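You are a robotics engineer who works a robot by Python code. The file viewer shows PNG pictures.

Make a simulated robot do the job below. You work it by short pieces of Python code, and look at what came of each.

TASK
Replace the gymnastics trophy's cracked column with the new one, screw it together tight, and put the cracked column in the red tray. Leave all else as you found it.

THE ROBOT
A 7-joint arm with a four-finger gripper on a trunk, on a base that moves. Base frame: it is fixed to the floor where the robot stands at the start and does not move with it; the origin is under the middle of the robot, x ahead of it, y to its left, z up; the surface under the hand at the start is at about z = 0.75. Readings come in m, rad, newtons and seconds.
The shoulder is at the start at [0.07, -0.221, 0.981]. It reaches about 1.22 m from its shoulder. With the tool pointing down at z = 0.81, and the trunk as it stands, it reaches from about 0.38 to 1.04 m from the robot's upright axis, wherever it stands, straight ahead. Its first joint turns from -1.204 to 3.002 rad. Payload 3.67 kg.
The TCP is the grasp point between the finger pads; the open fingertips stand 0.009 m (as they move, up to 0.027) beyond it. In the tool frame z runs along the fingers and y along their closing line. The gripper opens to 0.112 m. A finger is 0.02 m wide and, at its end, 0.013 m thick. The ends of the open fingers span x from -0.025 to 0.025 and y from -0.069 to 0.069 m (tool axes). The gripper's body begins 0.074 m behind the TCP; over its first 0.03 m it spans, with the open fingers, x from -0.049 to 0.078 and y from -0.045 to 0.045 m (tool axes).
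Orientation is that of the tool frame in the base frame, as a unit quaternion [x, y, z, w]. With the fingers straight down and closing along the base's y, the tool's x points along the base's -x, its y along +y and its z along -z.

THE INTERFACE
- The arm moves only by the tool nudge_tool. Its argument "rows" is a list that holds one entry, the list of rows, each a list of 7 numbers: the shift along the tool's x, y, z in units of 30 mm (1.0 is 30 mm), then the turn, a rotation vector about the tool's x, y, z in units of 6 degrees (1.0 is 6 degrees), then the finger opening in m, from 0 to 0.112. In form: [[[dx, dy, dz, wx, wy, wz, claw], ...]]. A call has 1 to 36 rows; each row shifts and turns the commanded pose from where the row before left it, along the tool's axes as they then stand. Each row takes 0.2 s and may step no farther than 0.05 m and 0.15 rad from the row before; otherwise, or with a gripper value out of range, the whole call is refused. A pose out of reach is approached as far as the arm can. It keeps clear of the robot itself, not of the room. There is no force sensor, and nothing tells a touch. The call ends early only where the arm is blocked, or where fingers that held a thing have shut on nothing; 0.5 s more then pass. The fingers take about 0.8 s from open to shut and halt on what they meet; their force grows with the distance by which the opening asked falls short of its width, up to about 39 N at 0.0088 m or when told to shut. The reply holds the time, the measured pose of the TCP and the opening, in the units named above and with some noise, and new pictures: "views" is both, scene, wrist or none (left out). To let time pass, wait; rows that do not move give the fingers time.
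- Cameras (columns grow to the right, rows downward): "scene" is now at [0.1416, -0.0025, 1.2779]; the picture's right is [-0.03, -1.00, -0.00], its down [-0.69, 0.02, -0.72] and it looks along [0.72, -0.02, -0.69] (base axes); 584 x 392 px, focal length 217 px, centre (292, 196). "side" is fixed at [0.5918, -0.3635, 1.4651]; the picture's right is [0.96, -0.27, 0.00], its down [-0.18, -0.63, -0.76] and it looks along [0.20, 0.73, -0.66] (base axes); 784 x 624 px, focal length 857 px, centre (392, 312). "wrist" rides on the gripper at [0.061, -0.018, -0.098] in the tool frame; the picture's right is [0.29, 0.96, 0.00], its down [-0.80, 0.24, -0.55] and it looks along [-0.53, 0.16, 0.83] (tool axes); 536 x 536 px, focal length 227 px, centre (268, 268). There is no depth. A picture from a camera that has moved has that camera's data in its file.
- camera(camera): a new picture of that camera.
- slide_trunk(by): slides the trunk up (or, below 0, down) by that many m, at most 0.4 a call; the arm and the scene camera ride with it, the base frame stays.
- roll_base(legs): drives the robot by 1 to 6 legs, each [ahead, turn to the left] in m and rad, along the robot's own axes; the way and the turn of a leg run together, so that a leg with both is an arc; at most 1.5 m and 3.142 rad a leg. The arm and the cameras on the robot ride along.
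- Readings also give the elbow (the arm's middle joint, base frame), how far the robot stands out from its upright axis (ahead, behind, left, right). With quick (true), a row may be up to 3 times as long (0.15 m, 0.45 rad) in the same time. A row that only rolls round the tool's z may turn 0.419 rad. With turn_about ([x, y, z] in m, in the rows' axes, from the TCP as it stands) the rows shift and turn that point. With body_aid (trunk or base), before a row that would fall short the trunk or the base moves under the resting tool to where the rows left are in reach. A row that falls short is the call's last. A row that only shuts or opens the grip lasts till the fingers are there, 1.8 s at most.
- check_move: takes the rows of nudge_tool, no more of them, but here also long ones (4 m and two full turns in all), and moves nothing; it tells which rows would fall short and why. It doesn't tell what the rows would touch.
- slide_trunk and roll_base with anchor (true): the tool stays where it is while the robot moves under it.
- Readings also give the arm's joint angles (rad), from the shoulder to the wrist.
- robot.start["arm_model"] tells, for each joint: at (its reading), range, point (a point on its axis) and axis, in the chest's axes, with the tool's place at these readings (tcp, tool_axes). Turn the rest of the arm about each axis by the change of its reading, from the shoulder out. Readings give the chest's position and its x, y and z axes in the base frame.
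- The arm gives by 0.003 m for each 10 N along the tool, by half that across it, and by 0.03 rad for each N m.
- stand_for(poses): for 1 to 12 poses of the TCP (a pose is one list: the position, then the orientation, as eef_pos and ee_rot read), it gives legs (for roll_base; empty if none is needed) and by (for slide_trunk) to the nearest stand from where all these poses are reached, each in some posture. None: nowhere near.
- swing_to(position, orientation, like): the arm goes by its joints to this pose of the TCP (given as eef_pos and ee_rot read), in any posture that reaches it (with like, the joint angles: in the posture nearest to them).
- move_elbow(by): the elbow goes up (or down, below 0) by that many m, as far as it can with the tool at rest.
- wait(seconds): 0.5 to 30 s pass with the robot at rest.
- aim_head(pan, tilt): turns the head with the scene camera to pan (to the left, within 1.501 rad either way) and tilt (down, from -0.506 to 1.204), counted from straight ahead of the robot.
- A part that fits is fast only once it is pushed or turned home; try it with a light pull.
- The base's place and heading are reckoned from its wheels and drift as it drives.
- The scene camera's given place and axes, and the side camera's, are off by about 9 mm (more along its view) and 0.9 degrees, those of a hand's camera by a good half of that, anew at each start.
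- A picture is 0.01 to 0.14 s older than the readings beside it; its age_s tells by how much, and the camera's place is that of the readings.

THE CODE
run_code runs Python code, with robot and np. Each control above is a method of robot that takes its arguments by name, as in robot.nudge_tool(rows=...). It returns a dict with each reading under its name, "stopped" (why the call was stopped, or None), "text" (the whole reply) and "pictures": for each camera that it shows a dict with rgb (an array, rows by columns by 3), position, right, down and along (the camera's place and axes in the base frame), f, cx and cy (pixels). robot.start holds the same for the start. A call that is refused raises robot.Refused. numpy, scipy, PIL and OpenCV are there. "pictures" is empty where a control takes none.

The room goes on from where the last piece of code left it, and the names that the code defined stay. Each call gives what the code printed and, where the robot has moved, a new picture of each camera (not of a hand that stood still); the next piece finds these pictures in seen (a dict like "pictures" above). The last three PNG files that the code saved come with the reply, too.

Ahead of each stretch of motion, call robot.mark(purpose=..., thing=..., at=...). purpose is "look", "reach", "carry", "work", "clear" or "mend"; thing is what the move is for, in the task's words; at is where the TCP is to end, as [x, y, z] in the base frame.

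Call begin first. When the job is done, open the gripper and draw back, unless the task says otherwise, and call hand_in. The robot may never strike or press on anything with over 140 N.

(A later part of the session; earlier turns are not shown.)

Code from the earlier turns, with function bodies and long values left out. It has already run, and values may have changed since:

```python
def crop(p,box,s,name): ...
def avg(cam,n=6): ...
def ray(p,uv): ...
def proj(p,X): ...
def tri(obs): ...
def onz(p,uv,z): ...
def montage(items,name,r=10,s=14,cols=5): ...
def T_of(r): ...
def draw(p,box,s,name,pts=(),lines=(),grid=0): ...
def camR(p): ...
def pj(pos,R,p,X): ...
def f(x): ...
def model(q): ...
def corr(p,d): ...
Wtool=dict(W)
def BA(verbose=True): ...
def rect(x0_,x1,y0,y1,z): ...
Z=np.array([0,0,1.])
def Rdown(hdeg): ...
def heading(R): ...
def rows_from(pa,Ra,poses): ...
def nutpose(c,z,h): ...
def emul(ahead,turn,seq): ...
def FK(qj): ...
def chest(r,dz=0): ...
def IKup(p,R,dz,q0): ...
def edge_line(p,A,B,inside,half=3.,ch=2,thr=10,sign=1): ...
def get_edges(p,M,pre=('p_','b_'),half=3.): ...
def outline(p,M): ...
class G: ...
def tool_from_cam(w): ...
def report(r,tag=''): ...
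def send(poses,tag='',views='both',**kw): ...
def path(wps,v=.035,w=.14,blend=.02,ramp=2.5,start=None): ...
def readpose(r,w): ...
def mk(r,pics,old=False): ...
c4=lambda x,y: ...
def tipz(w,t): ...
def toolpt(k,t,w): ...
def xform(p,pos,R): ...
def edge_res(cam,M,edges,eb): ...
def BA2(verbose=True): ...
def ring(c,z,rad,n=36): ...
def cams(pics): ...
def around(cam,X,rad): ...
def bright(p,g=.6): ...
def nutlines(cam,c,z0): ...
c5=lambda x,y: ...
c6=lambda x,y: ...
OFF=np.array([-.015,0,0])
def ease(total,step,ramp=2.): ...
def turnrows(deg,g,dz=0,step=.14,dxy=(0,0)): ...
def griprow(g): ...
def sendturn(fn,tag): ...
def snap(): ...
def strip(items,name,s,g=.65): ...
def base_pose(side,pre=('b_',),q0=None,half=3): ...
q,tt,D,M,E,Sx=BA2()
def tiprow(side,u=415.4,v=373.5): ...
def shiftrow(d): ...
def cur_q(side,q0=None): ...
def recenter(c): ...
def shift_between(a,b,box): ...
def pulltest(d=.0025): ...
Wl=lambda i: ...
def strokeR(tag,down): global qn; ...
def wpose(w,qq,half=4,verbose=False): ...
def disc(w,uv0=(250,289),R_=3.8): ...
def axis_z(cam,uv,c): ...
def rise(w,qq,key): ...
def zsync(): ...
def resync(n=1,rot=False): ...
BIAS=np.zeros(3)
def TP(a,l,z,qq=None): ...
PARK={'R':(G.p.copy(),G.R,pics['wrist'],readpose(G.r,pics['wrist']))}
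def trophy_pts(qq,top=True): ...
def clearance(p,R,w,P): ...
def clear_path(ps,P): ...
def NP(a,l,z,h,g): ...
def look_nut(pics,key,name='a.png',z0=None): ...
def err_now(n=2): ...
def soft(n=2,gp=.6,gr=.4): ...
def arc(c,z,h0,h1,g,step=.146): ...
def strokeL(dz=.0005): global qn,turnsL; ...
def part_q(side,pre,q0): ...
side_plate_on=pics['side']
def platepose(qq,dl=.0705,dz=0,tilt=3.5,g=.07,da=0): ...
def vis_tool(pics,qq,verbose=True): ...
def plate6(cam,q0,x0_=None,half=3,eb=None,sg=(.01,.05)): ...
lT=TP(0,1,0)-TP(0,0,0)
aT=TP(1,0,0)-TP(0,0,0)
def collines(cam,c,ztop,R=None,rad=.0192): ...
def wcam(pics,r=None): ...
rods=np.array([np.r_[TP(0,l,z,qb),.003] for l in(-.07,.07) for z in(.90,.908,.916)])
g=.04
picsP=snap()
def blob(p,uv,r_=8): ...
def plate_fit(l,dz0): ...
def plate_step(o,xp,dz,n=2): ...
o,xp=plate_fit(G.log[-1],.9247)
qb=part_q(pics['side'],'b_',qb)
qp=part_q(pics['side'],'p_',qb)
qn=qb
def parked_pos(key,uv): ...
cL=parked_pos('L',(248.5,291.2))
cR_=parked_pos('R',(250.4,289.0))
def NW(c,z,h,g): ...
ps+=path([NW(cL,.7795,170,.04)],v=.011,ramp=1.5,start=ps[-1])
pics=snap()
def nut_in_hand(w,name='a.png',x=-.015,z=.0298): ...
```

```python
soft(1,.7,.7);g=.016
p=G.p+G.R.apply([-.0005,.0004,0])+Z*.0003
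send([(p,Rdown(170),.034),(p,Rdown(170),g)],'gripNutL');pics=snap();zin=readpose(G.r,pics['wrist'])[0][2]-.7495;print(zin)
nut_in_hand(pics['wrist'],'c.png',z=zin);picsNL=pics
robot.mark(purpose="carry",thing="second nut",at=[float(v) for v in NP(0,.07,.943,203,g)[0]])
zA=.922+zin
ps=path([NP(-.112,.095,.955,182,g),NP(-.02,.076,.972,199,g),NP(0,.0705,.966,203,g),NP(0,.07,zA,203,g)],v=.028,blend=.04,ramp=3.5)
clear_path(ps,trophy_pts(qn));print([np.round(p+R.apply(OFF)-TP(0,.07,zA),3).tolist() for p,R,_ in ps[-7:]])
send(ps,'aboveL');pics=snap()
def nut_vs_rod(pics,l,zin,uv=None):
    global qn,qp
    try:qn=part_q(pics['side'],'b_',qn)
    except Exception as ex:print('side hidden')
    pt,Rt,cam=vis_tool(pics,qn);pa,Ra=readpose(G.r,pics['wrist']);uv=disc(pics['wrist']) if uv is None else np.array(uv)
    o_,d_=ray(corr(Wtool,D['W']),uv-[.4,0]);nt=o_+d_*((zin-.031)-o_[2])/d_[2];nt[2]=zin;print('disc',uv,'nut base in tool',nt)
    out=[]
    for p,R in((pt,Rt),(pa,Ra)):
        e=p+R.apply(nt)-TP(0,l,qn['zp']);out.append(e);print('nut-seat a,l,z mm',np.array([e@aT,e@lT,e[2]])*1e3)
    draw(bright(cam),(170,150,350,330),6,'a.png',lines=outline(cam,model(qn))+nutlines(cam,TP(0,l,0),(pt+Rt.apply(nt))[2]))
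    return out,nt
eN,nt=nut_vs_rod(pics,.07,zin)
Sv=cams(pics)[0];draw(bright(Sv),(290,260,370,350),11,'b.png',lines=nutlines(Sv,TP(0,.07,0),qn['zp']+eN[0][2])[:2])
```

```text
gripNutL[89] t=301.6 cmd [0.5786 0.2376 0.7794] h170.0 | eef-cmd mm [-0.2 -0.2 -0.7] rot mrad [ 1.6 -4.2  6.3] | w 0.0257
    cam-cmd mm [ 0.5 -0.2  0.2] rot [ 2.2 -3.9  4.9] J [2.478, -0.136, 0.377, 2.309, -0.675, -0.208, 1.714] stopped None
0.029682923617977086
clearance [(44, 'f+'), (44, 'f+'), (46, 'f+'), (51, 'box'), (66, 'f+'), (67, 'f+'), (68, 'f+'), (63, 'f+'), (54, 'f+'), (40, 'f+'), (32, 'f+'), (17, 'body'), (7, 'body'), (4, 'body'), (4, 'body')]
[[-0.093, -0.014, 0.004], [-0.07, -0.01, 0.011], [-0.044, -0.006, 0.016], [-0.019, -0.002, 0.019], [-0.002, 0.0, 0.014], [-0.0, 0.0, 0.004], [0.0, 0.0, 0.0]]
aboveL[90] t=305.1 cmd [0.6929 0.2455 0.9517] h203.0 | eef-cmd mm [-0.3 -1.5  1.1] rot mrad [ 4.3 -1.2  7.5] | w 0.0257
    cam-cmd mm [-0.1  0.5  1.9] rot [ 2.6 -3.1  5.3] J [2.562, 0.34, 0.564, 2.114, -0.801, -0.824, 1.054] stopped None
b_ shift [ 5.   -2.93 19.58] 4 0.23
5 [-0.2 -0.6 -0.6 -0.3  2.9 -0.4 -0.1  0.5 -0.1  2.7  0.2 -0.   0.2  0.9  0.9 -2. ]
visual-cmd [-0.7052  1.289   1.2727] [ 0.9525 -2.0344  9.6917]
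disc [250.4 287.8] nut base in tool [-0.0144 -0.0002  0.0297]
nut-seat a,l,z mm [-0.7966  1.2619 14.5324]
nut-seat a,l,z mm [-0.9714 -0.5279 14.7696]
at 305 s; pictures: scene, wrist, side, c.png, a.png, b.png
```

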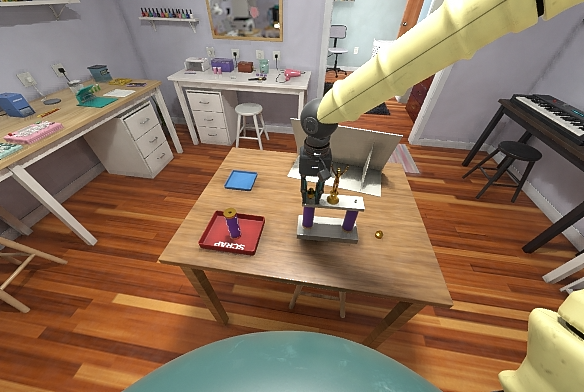

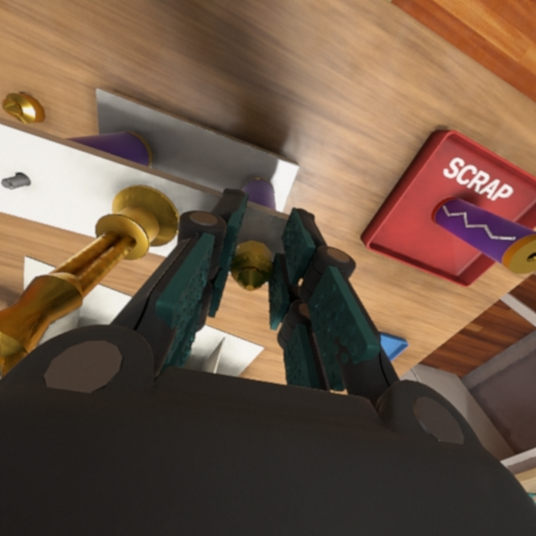

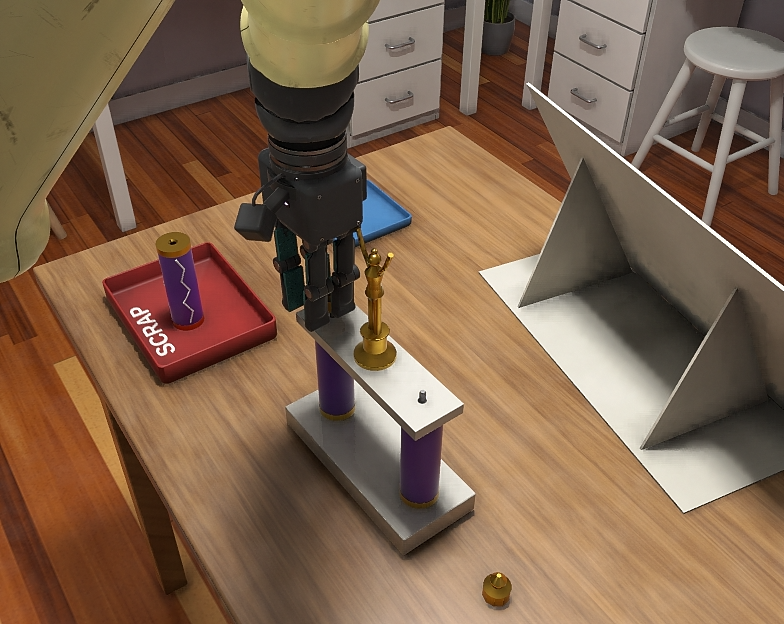

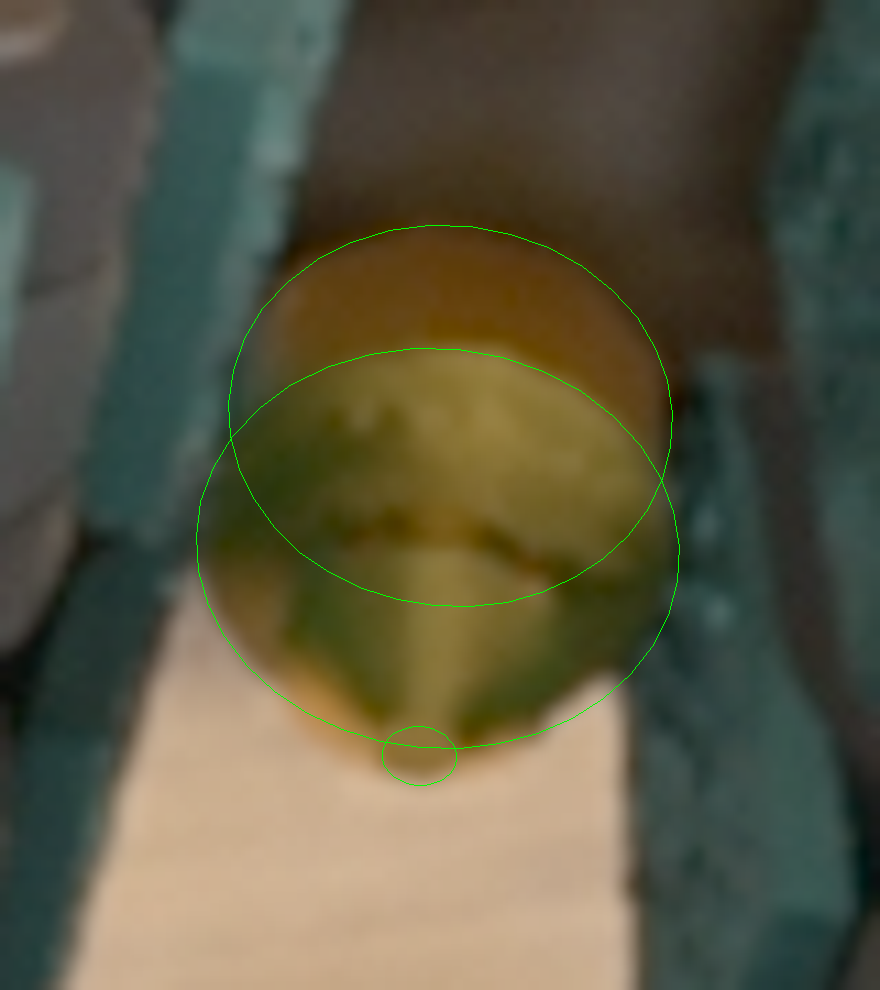

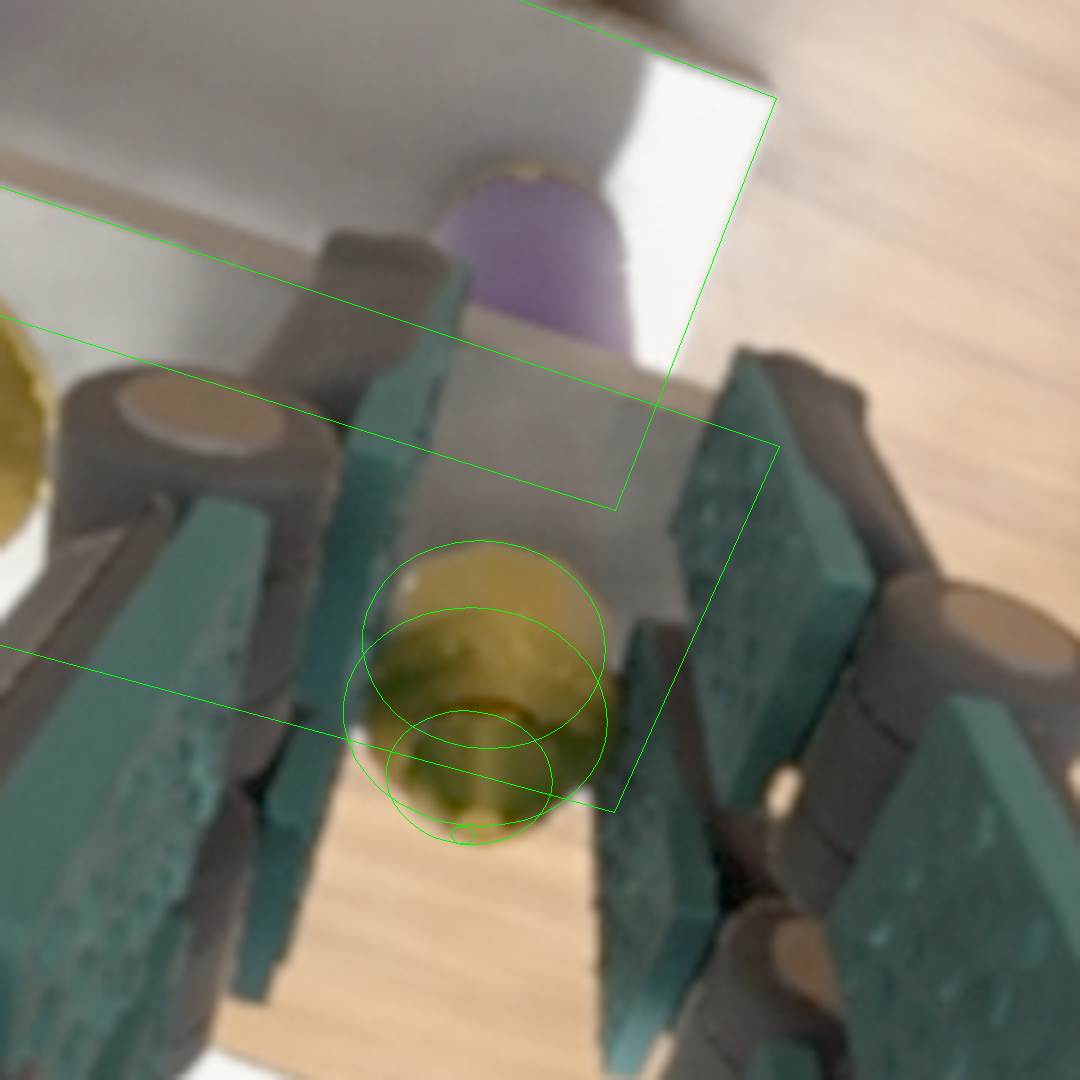

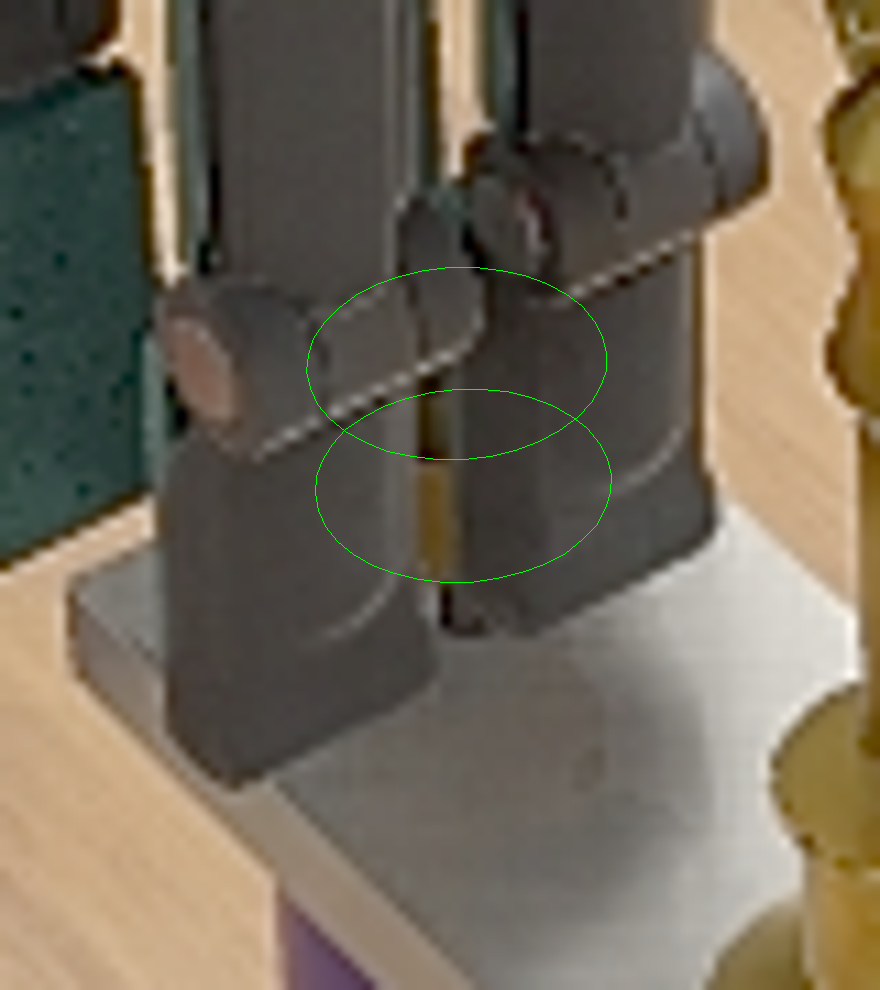

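```python
import inspect
print(G.p,heading(G.R),G.g)
```

```text
[0.6929 0.2455 0.9517] 203.0 0.016
at 305 s; pictures: none, as the robot has not moved
```

```python
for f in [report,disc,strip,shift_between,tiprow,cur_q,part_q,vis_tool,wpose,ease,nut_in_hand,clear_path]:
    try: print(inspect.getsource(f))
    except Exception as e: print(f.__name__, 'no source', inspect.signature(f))
print(BIAS, qn)
for i,l in enumerate(G.log[-12:]):
    print(len(G.log)-12+i, l.get('tag'), l['p'], heading(l['R']))
pics=snap(); o,nt=nut_vs_rod(pics,.07,.0297)
from PIL import Image
Image.fromarray(pics['side']['rgb']).save('c.png')
```

```text
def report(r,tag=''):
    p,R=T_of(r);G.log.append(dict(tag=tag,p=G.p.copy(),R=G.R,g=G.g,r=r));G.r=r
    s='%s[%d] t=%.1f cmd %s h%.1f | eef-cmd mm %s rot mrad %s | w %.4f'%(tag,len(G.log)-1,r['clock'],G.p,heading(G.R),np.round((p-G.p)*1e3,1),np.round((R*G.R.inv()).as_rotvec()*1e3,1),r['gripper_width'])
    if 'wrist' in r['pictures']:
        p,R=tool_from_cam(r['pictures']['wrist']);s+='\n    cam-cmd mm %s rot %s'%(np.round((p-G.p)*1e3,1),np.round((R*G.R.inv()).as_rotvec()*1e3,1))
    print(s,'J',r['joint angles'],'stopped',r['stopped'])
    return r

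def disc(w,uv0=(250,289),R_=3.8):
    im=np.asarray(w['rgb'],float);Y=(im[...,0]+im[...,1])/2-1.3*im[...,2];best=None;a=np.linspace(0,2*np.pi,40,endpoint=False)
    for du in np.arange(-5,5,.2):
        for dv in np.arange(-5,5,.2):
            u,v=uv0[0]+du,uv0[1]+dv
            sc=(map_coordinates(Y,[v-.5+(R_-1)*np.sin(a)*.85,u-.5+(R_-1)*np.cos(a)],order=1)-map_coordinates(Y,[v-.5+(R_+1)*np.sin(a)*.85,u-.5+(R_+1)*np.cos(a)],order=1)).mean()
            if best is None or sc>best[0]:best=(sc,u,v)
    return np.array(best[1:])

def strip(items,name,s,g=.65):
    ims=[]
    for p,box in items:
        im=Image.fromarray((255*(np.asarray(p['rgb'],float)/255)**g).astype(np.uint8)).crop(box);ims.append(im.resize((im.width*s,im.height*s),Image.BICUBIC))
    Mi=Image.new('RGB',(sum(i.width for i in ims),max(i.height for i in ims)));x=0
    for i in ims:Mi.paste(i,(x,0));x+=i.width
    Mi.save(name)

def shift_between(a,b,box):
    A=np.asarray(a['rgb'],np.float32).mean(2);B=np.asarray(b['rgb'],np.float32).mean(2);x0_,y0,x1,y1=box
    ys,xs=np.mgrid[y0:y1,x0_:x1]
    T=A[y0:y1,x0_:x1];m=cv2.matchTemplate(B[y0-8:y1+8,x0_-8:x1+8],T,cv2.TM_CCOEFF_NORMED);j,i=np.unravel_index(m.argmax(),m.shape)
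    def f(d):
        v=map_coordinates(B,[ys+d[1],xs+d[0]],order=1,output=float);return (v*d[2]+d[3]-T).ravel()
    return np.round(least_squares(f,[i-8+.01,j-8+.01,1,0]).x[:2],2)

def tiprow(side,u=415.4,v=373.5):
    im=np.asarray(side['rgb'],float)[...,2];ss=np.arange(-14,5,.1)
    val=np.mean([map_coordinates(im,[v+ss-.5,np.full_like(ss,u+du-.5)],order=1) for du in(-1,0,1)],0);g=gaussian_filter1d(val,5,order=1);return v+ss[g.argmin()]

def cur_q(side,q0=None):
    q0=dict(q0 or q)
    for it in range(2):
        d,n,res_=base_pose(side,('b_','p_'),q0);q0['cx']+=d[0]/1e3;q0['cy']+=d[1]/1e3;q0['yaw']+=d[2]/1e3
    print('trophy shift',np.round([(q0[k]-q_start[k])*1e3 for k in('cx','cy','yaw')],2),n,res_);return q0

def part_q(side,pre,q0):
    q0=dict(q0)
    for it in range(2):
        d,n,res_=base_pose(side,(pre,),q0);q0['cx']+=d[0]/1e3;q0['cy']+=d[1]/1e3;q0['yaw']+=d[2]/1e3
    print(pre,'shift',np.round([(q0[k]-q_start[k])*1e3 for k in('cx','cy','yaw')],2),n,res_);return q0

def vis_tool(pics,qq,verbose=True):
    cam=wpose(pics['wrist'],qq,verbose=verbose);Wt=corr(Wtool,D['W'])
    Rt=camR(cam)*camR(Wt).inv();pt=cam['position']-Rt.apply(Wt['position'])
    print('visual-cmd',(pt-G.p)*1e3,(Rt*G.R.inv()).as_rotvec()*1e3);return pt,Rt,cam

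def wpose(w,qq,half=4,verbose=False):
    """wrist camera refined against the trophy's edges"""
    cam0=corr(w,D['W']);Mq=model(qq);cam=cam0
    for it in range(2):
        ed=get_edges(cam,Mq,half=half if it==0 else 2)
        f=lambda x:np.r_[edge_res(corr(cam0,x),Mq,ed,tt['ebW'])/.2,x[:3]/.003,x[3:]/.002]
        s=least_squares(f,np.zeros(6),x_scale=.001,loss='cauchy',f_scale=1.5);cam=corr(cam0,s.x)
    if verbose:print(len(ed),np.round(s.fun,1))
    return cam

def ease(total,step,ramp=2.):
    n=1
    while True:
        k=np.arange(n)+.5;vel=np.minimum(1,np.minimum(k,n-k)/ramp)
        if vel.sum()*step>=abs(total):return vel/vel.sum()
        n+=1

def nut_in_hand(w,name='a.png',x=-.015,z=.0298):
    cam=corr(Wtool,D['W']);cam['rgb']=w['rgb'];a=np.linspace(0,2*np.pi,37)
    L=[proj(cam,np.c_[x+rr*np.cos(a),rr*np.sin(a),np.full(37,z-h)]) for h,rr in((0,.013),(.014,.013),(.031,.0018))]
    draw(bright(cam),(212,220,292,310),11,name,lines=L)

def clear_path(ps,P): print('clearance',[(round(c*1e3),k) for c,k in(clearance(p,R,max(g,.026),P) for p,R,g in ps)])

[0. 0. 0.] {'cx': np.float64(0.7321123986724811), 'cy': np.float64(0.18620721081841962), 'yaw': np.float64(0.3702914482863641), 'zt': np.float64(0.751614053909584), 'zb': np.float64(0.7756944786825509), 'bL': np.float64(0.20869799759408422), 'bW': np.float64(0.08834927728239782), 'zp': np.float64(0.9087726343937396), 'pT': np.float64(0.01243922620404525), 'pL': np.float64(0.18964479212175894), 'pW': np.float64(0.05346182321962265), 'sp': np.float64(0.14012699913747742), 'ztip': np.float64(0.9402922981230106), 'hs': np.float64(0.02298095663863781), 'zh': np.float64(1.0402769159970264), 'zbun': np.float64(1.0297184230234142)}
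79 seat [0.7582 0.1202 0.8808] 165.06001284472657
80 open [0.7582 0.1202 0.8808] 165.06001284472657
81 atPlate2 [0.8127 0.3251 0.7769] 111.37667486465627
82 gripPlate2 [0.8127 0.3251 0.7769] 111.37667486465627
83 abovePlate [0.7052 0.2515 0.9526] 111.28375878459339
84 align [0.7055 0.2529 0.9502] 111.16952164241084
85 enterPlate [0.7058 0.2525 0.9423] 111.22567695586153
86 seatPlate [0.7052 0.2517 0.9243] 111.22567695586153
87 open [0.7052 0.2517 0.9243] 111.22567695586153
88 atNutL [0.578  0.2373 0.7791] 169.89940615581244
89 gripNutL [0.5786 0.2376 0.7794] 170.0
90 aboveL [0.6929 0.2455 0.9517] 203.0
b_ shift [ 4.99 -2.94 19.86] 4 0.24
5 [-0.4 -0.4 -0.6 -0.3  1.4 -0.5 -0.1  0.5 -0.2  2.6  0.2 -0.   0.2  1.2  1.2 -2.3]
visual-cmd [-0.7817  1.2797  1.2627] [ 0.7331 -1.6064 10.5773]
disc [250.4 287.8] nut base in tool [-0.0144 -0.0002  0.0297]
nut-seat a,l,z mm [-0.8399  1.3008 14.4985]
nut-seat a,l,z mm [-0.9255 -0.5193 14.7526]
at 305 s; pictures: a.png, c.png
```

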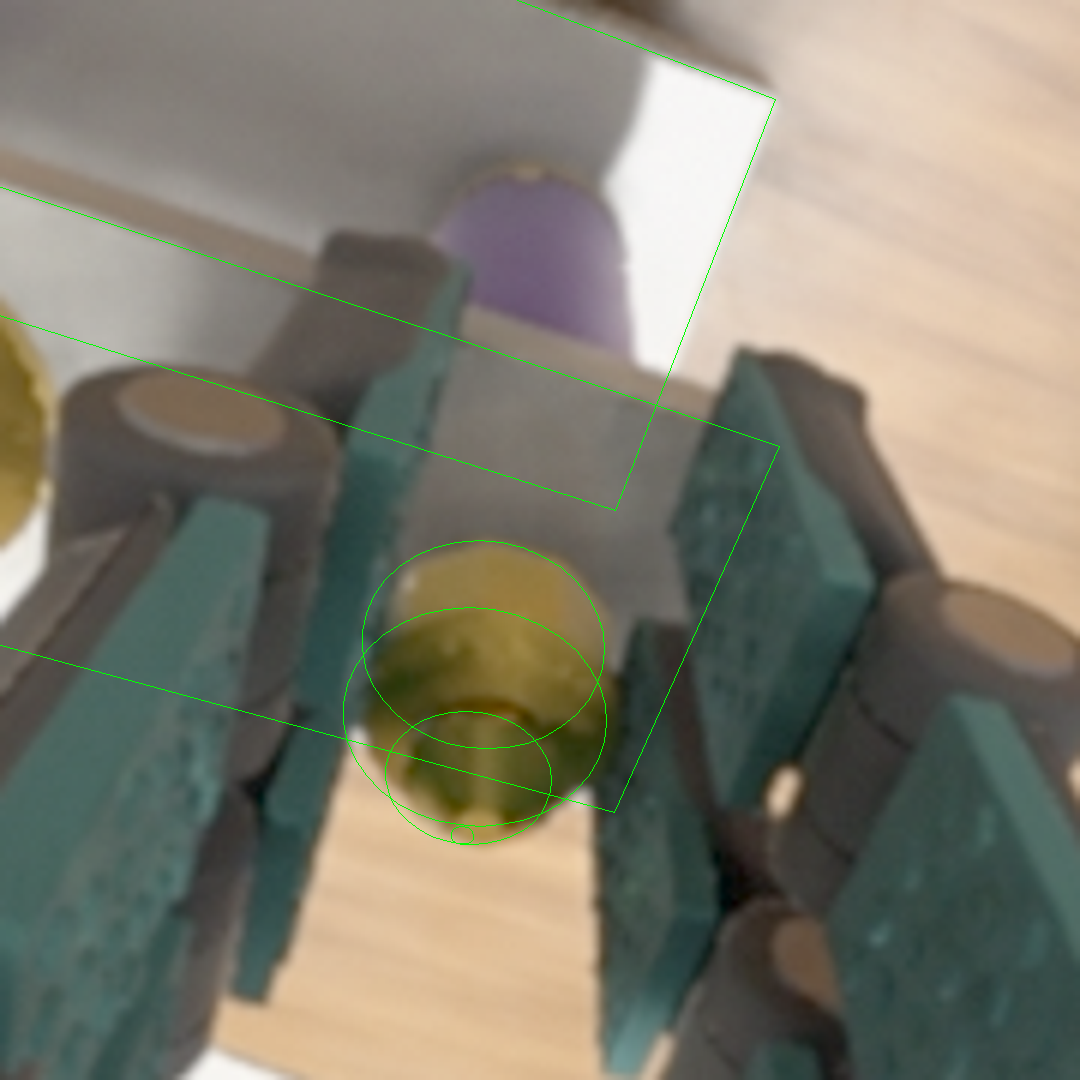

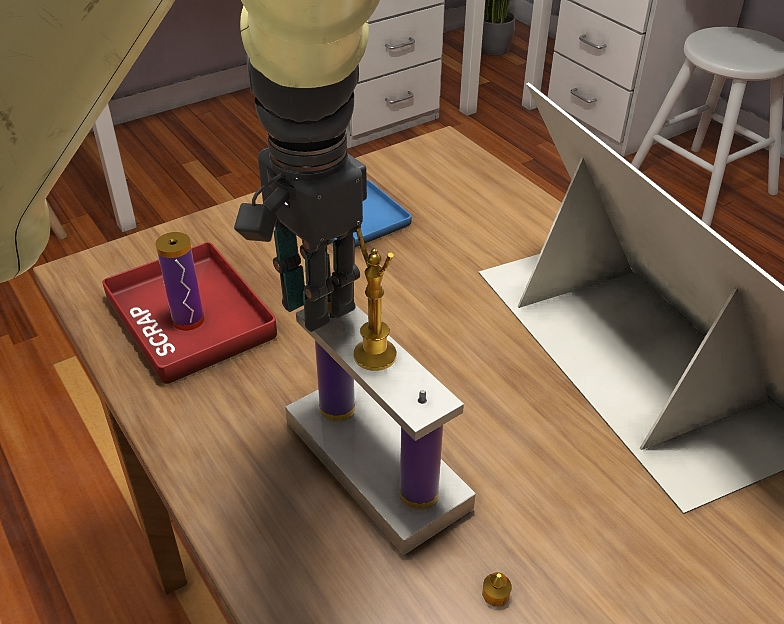

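```python
for i,l in enumerate(G.log):
    if 'wrist' not in l['r']['pictures']: continue
    p,R=readpose(l['r'],l['r']['pictures']['wrist'])
    c=p+R.apply(OFF+np.array([0,0,.022]))
    for nm,ll in(('L',.07),('R',-.07)):
        e=c-TP(0,ll,0)
        if np.hypot(*e[:2])<.012:
            print(i,l['tag'],nm,'h%.0f'%heading(l['R']),'a,l',np.round([e@aT*1e3,e@lT*1e3],1),'z %.4f cmdz %.4f'%(p[2],l['p'][2]),'w %.4f'%l['r']['gripper_width'],'roterr',np.round((R*l['R'].inv()).as_rotvec()*1e3),'J7 %.2f'%l['r']['joint angles'][6])
```

```text
4 atR R h205 a,l [-4.5  3.6] z 0.9380 cmdz 0.9385 w 0.0397 roterr [ 6.  2. -1.] J7 0.49
5 R45 R h250 a,l [-4.6  5. ] z 0.9384 cmdz 0.9388 w 0.0260 roterr [ 6. -0.  0.] J7 -0.06
6 R1 R h22 a,l [-4.3  4.7] z 0.9385 cmdz 0.9392 w 0.0259 roterr [ 5.  1. -3.] J7 -2.06
7 back R h202 a,l [-4.7  3.4] z 0.9377 cmdz 0.9392 w 0.0367 roterr [ 5. -2. -2.] J7 0.55
8 R2a R h250 a,l [-4.   5.2] z 0.9387 cmdz 0.9394 w 0.0256 roterr [ 5.  2. -4.] J7 -0.05
9 pull R h250 a,l [-4.   5.2] z 0.9387 cmdz 0.9419 w 0.0256 roterr [ 4.  2. -2.] J7 -0.05
10 R2 R h22 a,l [-4.1  2.9] z 0.9395 cmdz 0.9416 w 0.0256 roterr [ 4. -2.  2.] J7 -2.06
11 back R h250 a,l [-4.1  4. ] z 0.9385 cmdz 0.9396 w 0.0373 roterr [ 7. -3. -3.] J7 -0.03
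12 R3 R h22 a,l [-3.4  1.9] z 0.9397 cmdz 0.9399 w 0.0257 roterr [ 4.  2. -2.] J7 -2.06
13 pull R h22 a,l [-3.6  1.9] z 0.9397 cmdz 0.9424 w 0.0257 roterr [ 5.  1. -2.] J7 -2.06
14 back R h202 a,l [-2.   2.2] z 0.9384 cmdz 0.9399 w 0.0369 roterr [ 6. -4. -0.] J7 0.58
15 R4a R h250 a,l [-2.7  2.6] z 0.9400 cmdz 0.9400 w 0.0254 roterr [10. -3. -2.] J7 -0.02
16 R4 R h24 a,l [-3.8  2.1] z 0.9400 cmdz 0.9402 w 0.0254 roterr [ 5. -0. -2.] J7 -2.09
17 pull R h24 a,l [-3.7  2.1] z 0.9399 cmdz 0.9427 w 0.0254 roterr [ 3. -0. -1.] J7 -2.09
18 back R h202 a,l [-1.   1.5] z 0.9385 cmdz 0.9402 w 0.0373 roterr [ 5. -4.  1.] J7 0.59
19 R5 R h24 a,l [-3.3  2.3] z 0.9389 cmdz 0.9406 w 0.0253 roterr [ 4.  1. -1.] J7 -2.09
20 pull R h24 a,l [-3.1  2.1] z 0.9390 cmdz 0.9436 w 0.0253 roterr [ 4.  1. -1.] J7 -2.08
21 back R h202 a,l [-2.2  1.1] z 0.9387 cmdz 0.9409 w 0.0371 roterr [ 8. -3.  0.] J7 0.61
22 R6 R h24 a,l [-2.6  1.1] z 0.9390 cmdz 0.9412 w 0.0251 roterr [ 3.  2. -4.] J7 -2.08
23 pull R h24 a,l [-2.6  1. ] z 0.9390 cmdz 0.9442 w 0.0251 roterr [ 5.  1. -5.] J7 -2.08
24 back R h202 a,l [-2.6  1.6] z 0.9398 cmdz 0.9422 w 0.0373 roterr [ 5. -4.  3.] J7 0.62
25 R7a R h252 a,l [-2.5  0.8] z 0.9399 cmdz 0.9423 w 0.0251 roterr [ 4. -0.  3.] J7 -0.02
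26 R7 R h24 a,l [-3.   1.6] z 0.9401 cmdz 0.9428 w 0.0251 roterr [ 0. -0.  1.] J7 -2.08
27 pull R h24 a,l [-3.   1.6] z 0.9401 cmdz 0.9463 w 0.0251 roterr [ 1.  0. -1.] J7 -2.08
28 pull R h24 a,l [-1.9  1.3] z 0.9428 cmdz 0.9503 w 0.0251 roterr [-0. -5. -2.] J7 -2.08
29 back R h252 a,l [-2.6  0.6] z 0.9394 cmdz 0.9428 w 0.0370 roterr [ 7.  2. -1.] J7 -0.01
30 R8 R h24 a,l [-2.3 -0.9] z 0.9414 cmdz 0.9428 w 0.0252 roterr [2. 3. 3.] J7 -2.09
31 pull R h24 a,l [-2.1 -0.9] z 0.9414 cmdz 0.9448 w 0.0252 roterr [3. 3. 3.] J7 -2.09
32 back R h202 a,l [-1.3 -0.5] z 0.9400 cmdz 0.9434 w 0.0373 roterr [ 6. -3. -5.] J7 0.66
33 R R h24 a,l [-1.7 -1. ] z 0.9404 cmdz 0.9441 w 0.0251 roterr [1. 4. 1.] J7 -2.09
34 pull R h24 a,l [-1.4 -0.1] z 0.9433 cmdz 0.9461 w 0.0251 roterr [ 3.  3. -2.] J7 -2.09
35 lift R h24 a,l [-1.8  0.9] z 0.9595 cmdz 0.9593 w 0.0251 roterr [ 0. -0. -4.] J7 -2.09
39 preL L h45 a,l [-2.4 -0.6] z 0.9545 cmdz 0.9550 w 0.0400 roterr [ 1.  2. -5.] J7 2.83
40 atL L h42 a,l [-3.4  0.2] z 0.9379 cmdz 0.9382 w 0.0373 roterr [ 5. -3.  1.] J7 2.88
41 L1 L h204 a,l [-2.8 -1.6] z 0.9383 cmdz 0.9387 w 0.0258 roterr [-3. -3.  2.] J7 1.03
42 back L h42 a,l [-4.  -0.2] z 0.9380 cmdz 0.9387 w 0.0369 roterr [2. 1. 0.] J7 2.88
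43 L L h204 a,l [-1.7 -1. ] z 0.9389 cmdz 0.9391 w 0.0259 roterr [-0. -3.  1.] J7 1.03
44 back L h42 a,l [-3.2 -1. ] z 0.9385 cmdz 0.9391 w 0.0367 roterr [3. 1. 2.] J7 2.89
45 L L h204 a,l [-2.9 -0.6] z 0.9391 cmdz 0.9396 w 0.0257 roterr [ 3. -5.  3.] J7 1.03
46 back L h42 a,l [-4.   0.1] z 0.9394 cmdz 0.9384 w 0.0372 roterr [ 5. -1.  4.] J7 2.88
47 L L h204 a,l [-3.  -0.6] z 0.9394 cmdz 0.9388 w 0.0262 roterr [ 2. -7. -0.] J7 1.04
48 back L h42 a,l [-3.4  0.5] z 0.9380 cmdz 0.9385 w 0.0369 roterr [-3.  2.  2.] J7 2.88
49 L L h204 a,l [-3.8 -1. ] z 0.9386 cmdz 0.9390 w 0.0252 roterr [ 1. -2. -2.] J7 1.04
50 back L h42 a,l [-4.3 -0.6] z 0.9405 cmdz 0.9398 w 0.0371 roterr [ 3.  2. -1.] J7 2.89
51 L L h204 a,l [-3.3 -0.2] z 0.9400 cmdz 0.9403 w 0.0259 roterr [ 2. -1.  3.] J7 1.04
52 back L h42 a,l [-4.1 -0.2] z 0.9402 cmdz 0.9399 w 0.0366 roterr [-3.  2. -4.] J7 2.91
53 L L h204 a,l [-2.8 -1.1] z 0.9407 cmdz 0.9404 w 0.0256 roterr [ 2. -1. -0.] J7 1.04
54 back L h42 a,l [-2.6 -1.3] z 0.9406 cmdz 0.9409 w 0.0371 roterr [ 1.  1. -0.] J7 2.90
55 L L h204 a,l [-3.6 -0.6] z 0.9409 cmdz 0.9403 w 0.0258 roterr [1. 0. 5.] J7 1.03
56 back L h42 a,l [-1.5  0.2] z 0.9400 cmdz 0.9409 w 0.0370 roterr [3. 3. 1.] J7 2.90
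57 L L h204 a,l [-1.9 -0.4] z 0.9407 cmdz 0.9416 w 0.0252 roterr [ 1.  1. -2.] J7 1.05
58 pull L h204 a,l [-1.3  0.1] z 0.9431 cmdz 0.9436 w 0.0252 roterr [ 1.  2. -3.] J7 1.04
90 aboveL L h203 a,l [-0.4 -0.3] z 0.9532 cmdz 0.9517 w 0.0257 roterr [ 3. -2.  6.] J7 1.05
at 305 s; pictures: none, as the robot has not moved
```

```python
d=.0009*aT-.0003*lT
p1=G.p+d+Z*(-.003); p2=G.p+d; p2[2]=.9410
robot.mark(purpose='carry',thing='second nut',at=[float(v) for v in p2])
ps=[(G.p+d*.6-Z*.001,G.R,G.g),(p1,G.R,G.g)]+[(p1+(p2-p1)*t,G.R,G.g) for t in(.25,.5,.75,.92,1)]
send(ps,'onL');pics=snap();o,nt=nut_vs_rod(pics,.07,.0297);print(rise(pics['wrist'],qn,'tipL'))
```

```text
onL[91] t=306.7 cmd [0.6939 0.2455 0.941 ] h203.0 | eef-cmd mm [0.1 0.1 8.8] rot mrad [ 11.  -14.1   7.5] | w 0.0257
    cam-cmd mm [1.  1.6 8.4] rot [  8.  -12.6   5.1] J [2.56, 0.332, 0.555, 2.115, -0.812, -0.805, 1.059] stopped None
b_ shift [ 4.98 -2.91 19.62] 4 0.22
5 [-0.6 -0.4 -1.4 -0.5  2.2 -0.7 -0.   1.1  0.2  1.9  0.2 -0.  -0.2  0.9  1.  -2.2]
visual-cmd [0.1157 1.8261 8.5984] [  6.3041 -11.5677   9.8688]
disc [248.2 291.2] nut base in tool [-0.017  -0.0008  0.0297]
nut-seat a,l,z mm [ 4.0025  0.7384 11.3501]
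nut-seat a,l,z mm [ 4.1596 -0.339  11.3762]
(np.float64(15.709323336729762), array([248.2, 291.2]))
at 307 s; pictures: scene, wrist, side, a.png
```

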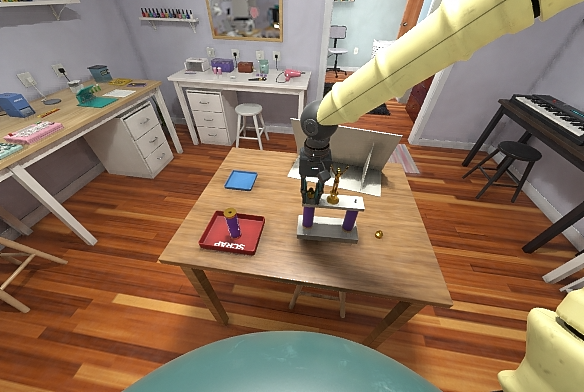

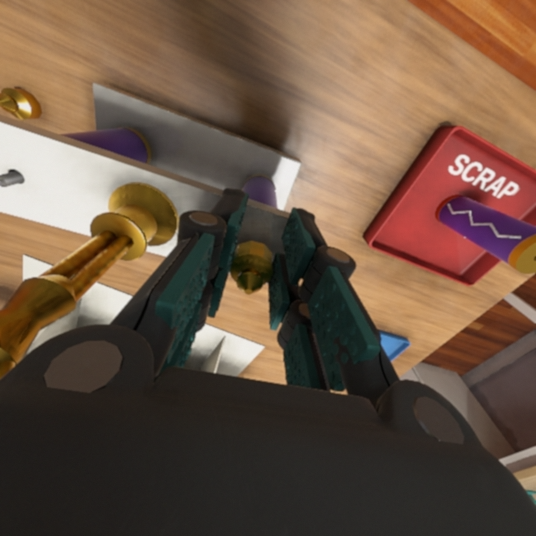

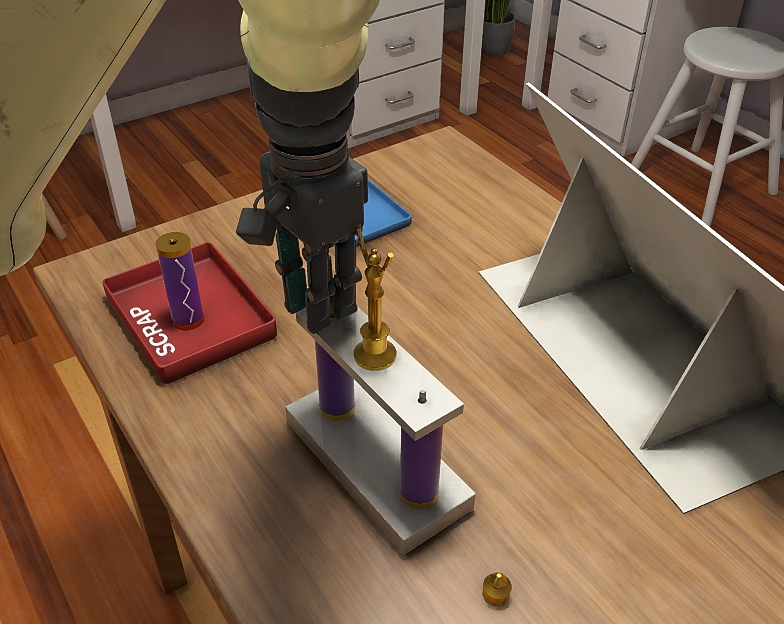

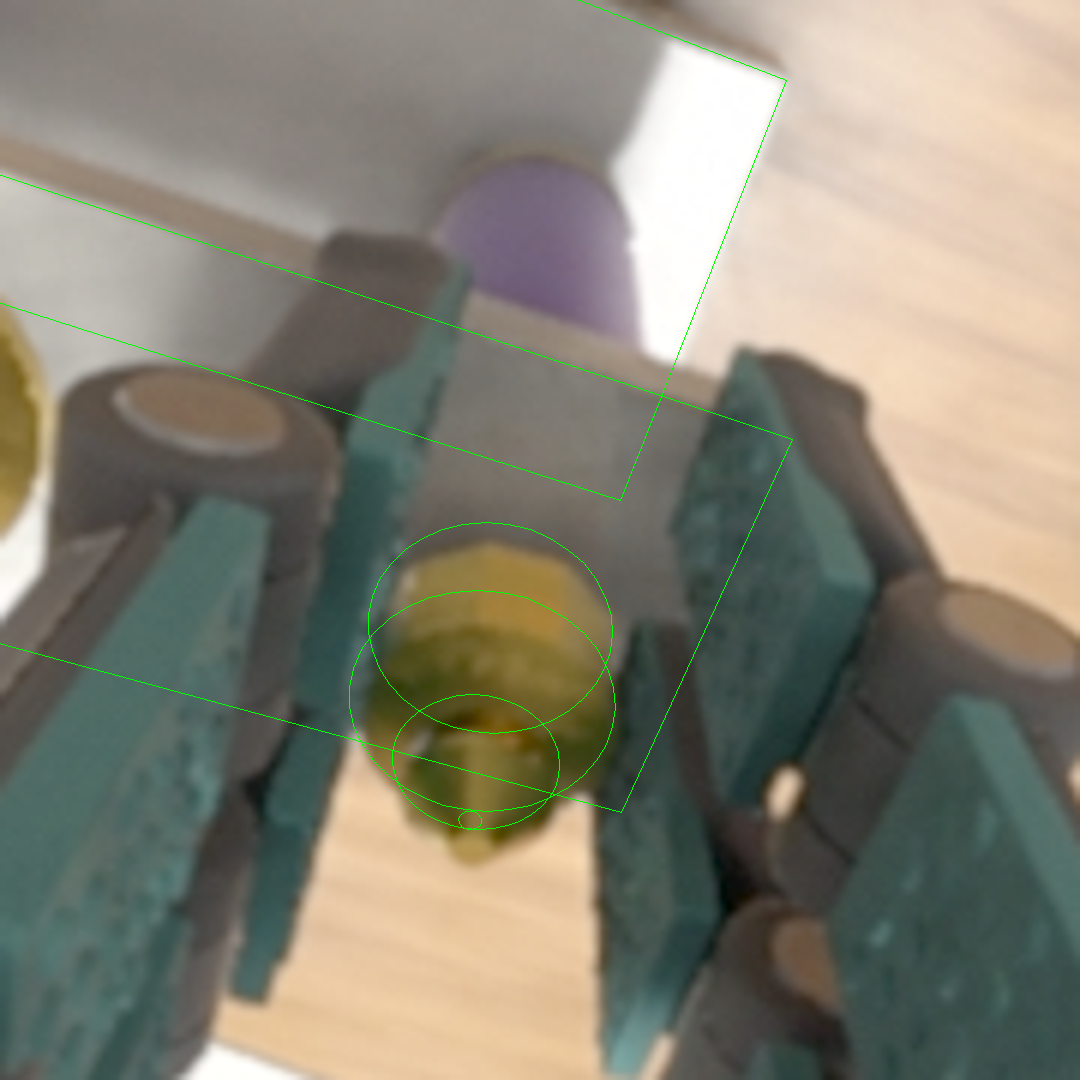

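```python
def Wl_(i): return G.log[i]['r']['pictures']['wrist']
print([ (i,l['tag']) for i,l in enumerate(G.log) if 'pics' in l and i>52])
for i in (41,45,49,53,55,57,58,90,91):
    w=Wl_(i);cam=wpose(w,qn);Wt=corr(Wtool,D['W']);Rt=camR(cam)*camR(Wt).inv();pt=cam['position']-Rt.apply(Wt['position'])
    c=pt+Rt.apply(OFF+np.array([0,0,.0297]));e=c-TP(0,.07,qn['zp'])
    pa,Ra=readpose(G.log[i]['r'],w);c2=pa+Ra.apply(OFF+np.array([0,0,.0297]));e2=c2-TP(0,.07,qn['zp'])
    print(i,G.log[i]['tag'],'vis',np.round(np.array([e@aT,e@lT,e[2]])*1e3,1),'read',np.round(np.array([e2@aT,e2@lT,e2[2]])*1e3,1),'disc',disc(w))
strip([(Wl_(i),(205,150,315,310)) for i in (58,90,91)],'a.png',6)
strip([(Wl_(i),(215,225,290,305)) for i in (57,58,89,90,91)],'b.png',6)
```

```text
[(53, 'L'), (54, 'back'), (55, 'L'), (56, 'back'), (57, 'L'), (58, 'pull'), (60, 'open'), (61, 'atPlate'), (62, 'gripPlate'), (63, 'liftPlate'), (64, 'liftPlate'), (65, 'parkPlate'), (66, 'open'), (67, 'atCol'), (68, 'gripCol'), (69, 'liftCol'), (70, 'red'), (71, 'down'), (72, 'open'), (73, 'preNew'), (74, 'atNew'), (76, 'aboveRod'), (77, 'enter'), (78, 'slide'), (80, 'open'), (81, 'atPlate2'), (82, 'gripPlate2'), (83, 'abovePlate'), (84, 'align'), (85, 'enterPlate'), (86, 'seatPlate'), (87, 'open'), (88, 'atNutL'), (89, 'gripNutL'), (90, 'aboveL'), (91, 'onL')]
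41 L1 vis [-0.8  0.2  0.6] read [-2.8 -1.6 -0.2] disc [250.8 289.8]
45 L vis [-0.1  0.3  0.9] read [-2.9 -0.7  0.7] disc [250.8 289.8]
49 L vis [-0.7 -0.4  1.3] read [-3.9 -1.   0.1] disc [250.2 290.4]
53 L vis [0.1 0.  2.6] read [-2.8 -1.1  2.2] disc [250.6 289. ]
55 L vis [-1.4  0.5  2.8] read [-3.6 -0.6  2.4] disc [249.8 291.4]
57 L vis [-0.9  0.6  1.9] read [-1.9 -0.4  2.2] disc [249.2 292.4]
58 pull vis [-0.8  0.6  4.6] read [-1.3  0.   4.6] disc [248.8 292.4]
90 aboveL vis [-0.3  1.6 14.5] read [-0.4 -0.3 14.8] disc [250.4 287.8]
91 onL vis [ 2.   1.3 11.3] read [ 2.2  0.4 11.3] disc [248.2 291.2]
at 307 s; pictures: a.png
```

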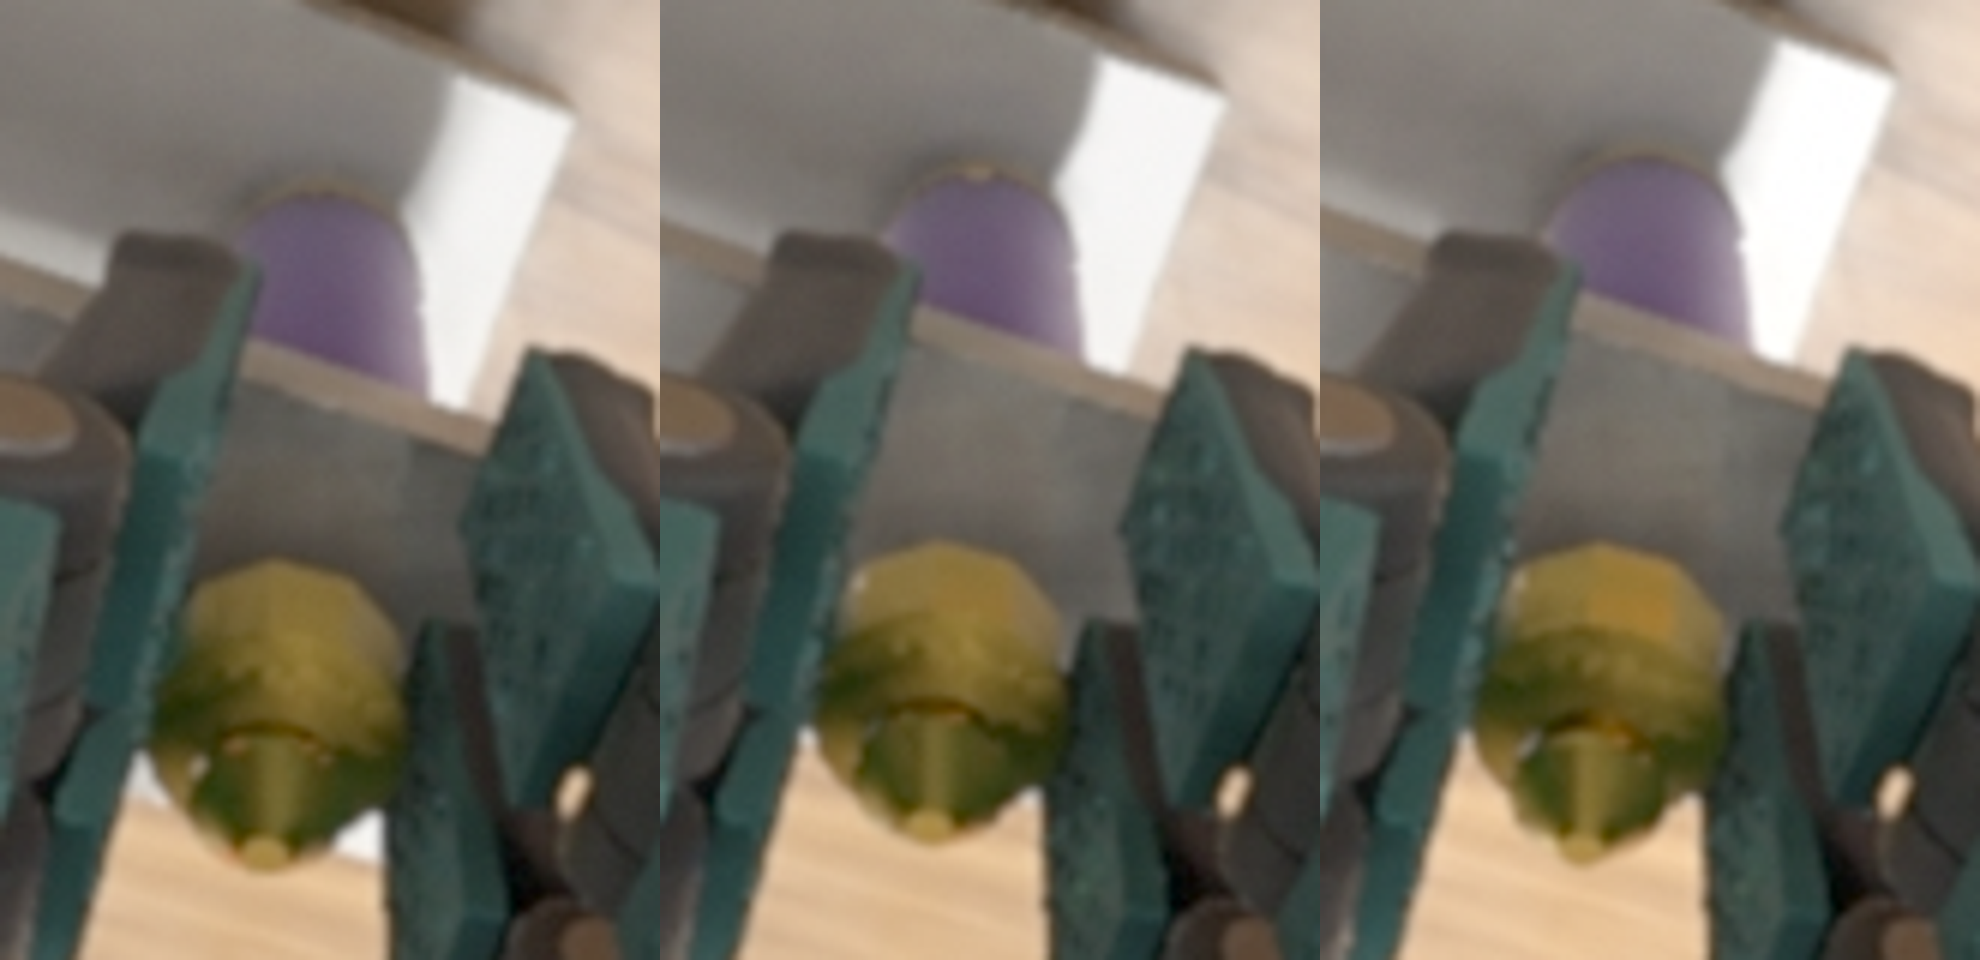

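```python
items=[]
for i in (61,62,86,87):
    w=Wl_(i);cam=wpose(w,qn);uv=proj(cam,np.array([TP(0,.07,qn['zp']+z) for z in(0,.010)]));print(i,uv)
    u,v=uv.mean(0).astype(int);items.append((w,(u-20,v-20,u+20,v+20)))
strip(items,'a.png',12)
items=[]
for i in (88,89,77,73):
    s=G.log[i]['pics']['side'];uv=proj(Sx,np.array([TP(0,l,qn['zp']+z) for l in (.07,-.07) for z in(0,.010)]));print(i,uv)
    u,v=uv[:2].mean(0).astype(int);items.append((s,(u-15,v-15,u+15,v+15)));print(u-15,v-15)
u,v=uv[2:].mean(0).astype(int);items.append((pics['side'],(u-15,v-15,u+15,v+15)));print(u-15,v-15)
strip(items,'b.png',13)
```

```text
61 [[257.38   248.3686]
 [256.4226 258.5705]]
62 [[258.2134 249.0099]
 [257.2078 259.1104]]
86 [[258.0501 248.7517]
 [257.2026 258.809 ]]
87 [[257.7582 249.8812]
 [256.8745 260.1973]]
88 [[332.7075 315.3113]
 [332.2959 307.5852]
 [422.1186 400.0987]
 [422.4519 392.258 ]]
317 296
89 [[332.7075 315.3113]
 [332.2959 307.5852]
 [422.1186 400.0987]
 [422.4519 392.258 ]]
317 296
77 [[332.7075 315.3113]
 [332.2959 307.5852]
 [422.1186 400.0987]
 [422.4519 392.258 ]]
317 296
73 [[332.7075 315.3113]
 [332.2959 307.5852]
 [422.1186 400.0987]
 [422.4519 392.258 ]]
317 296
407 381
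at 307 s; pictures: a.png, b.png
```

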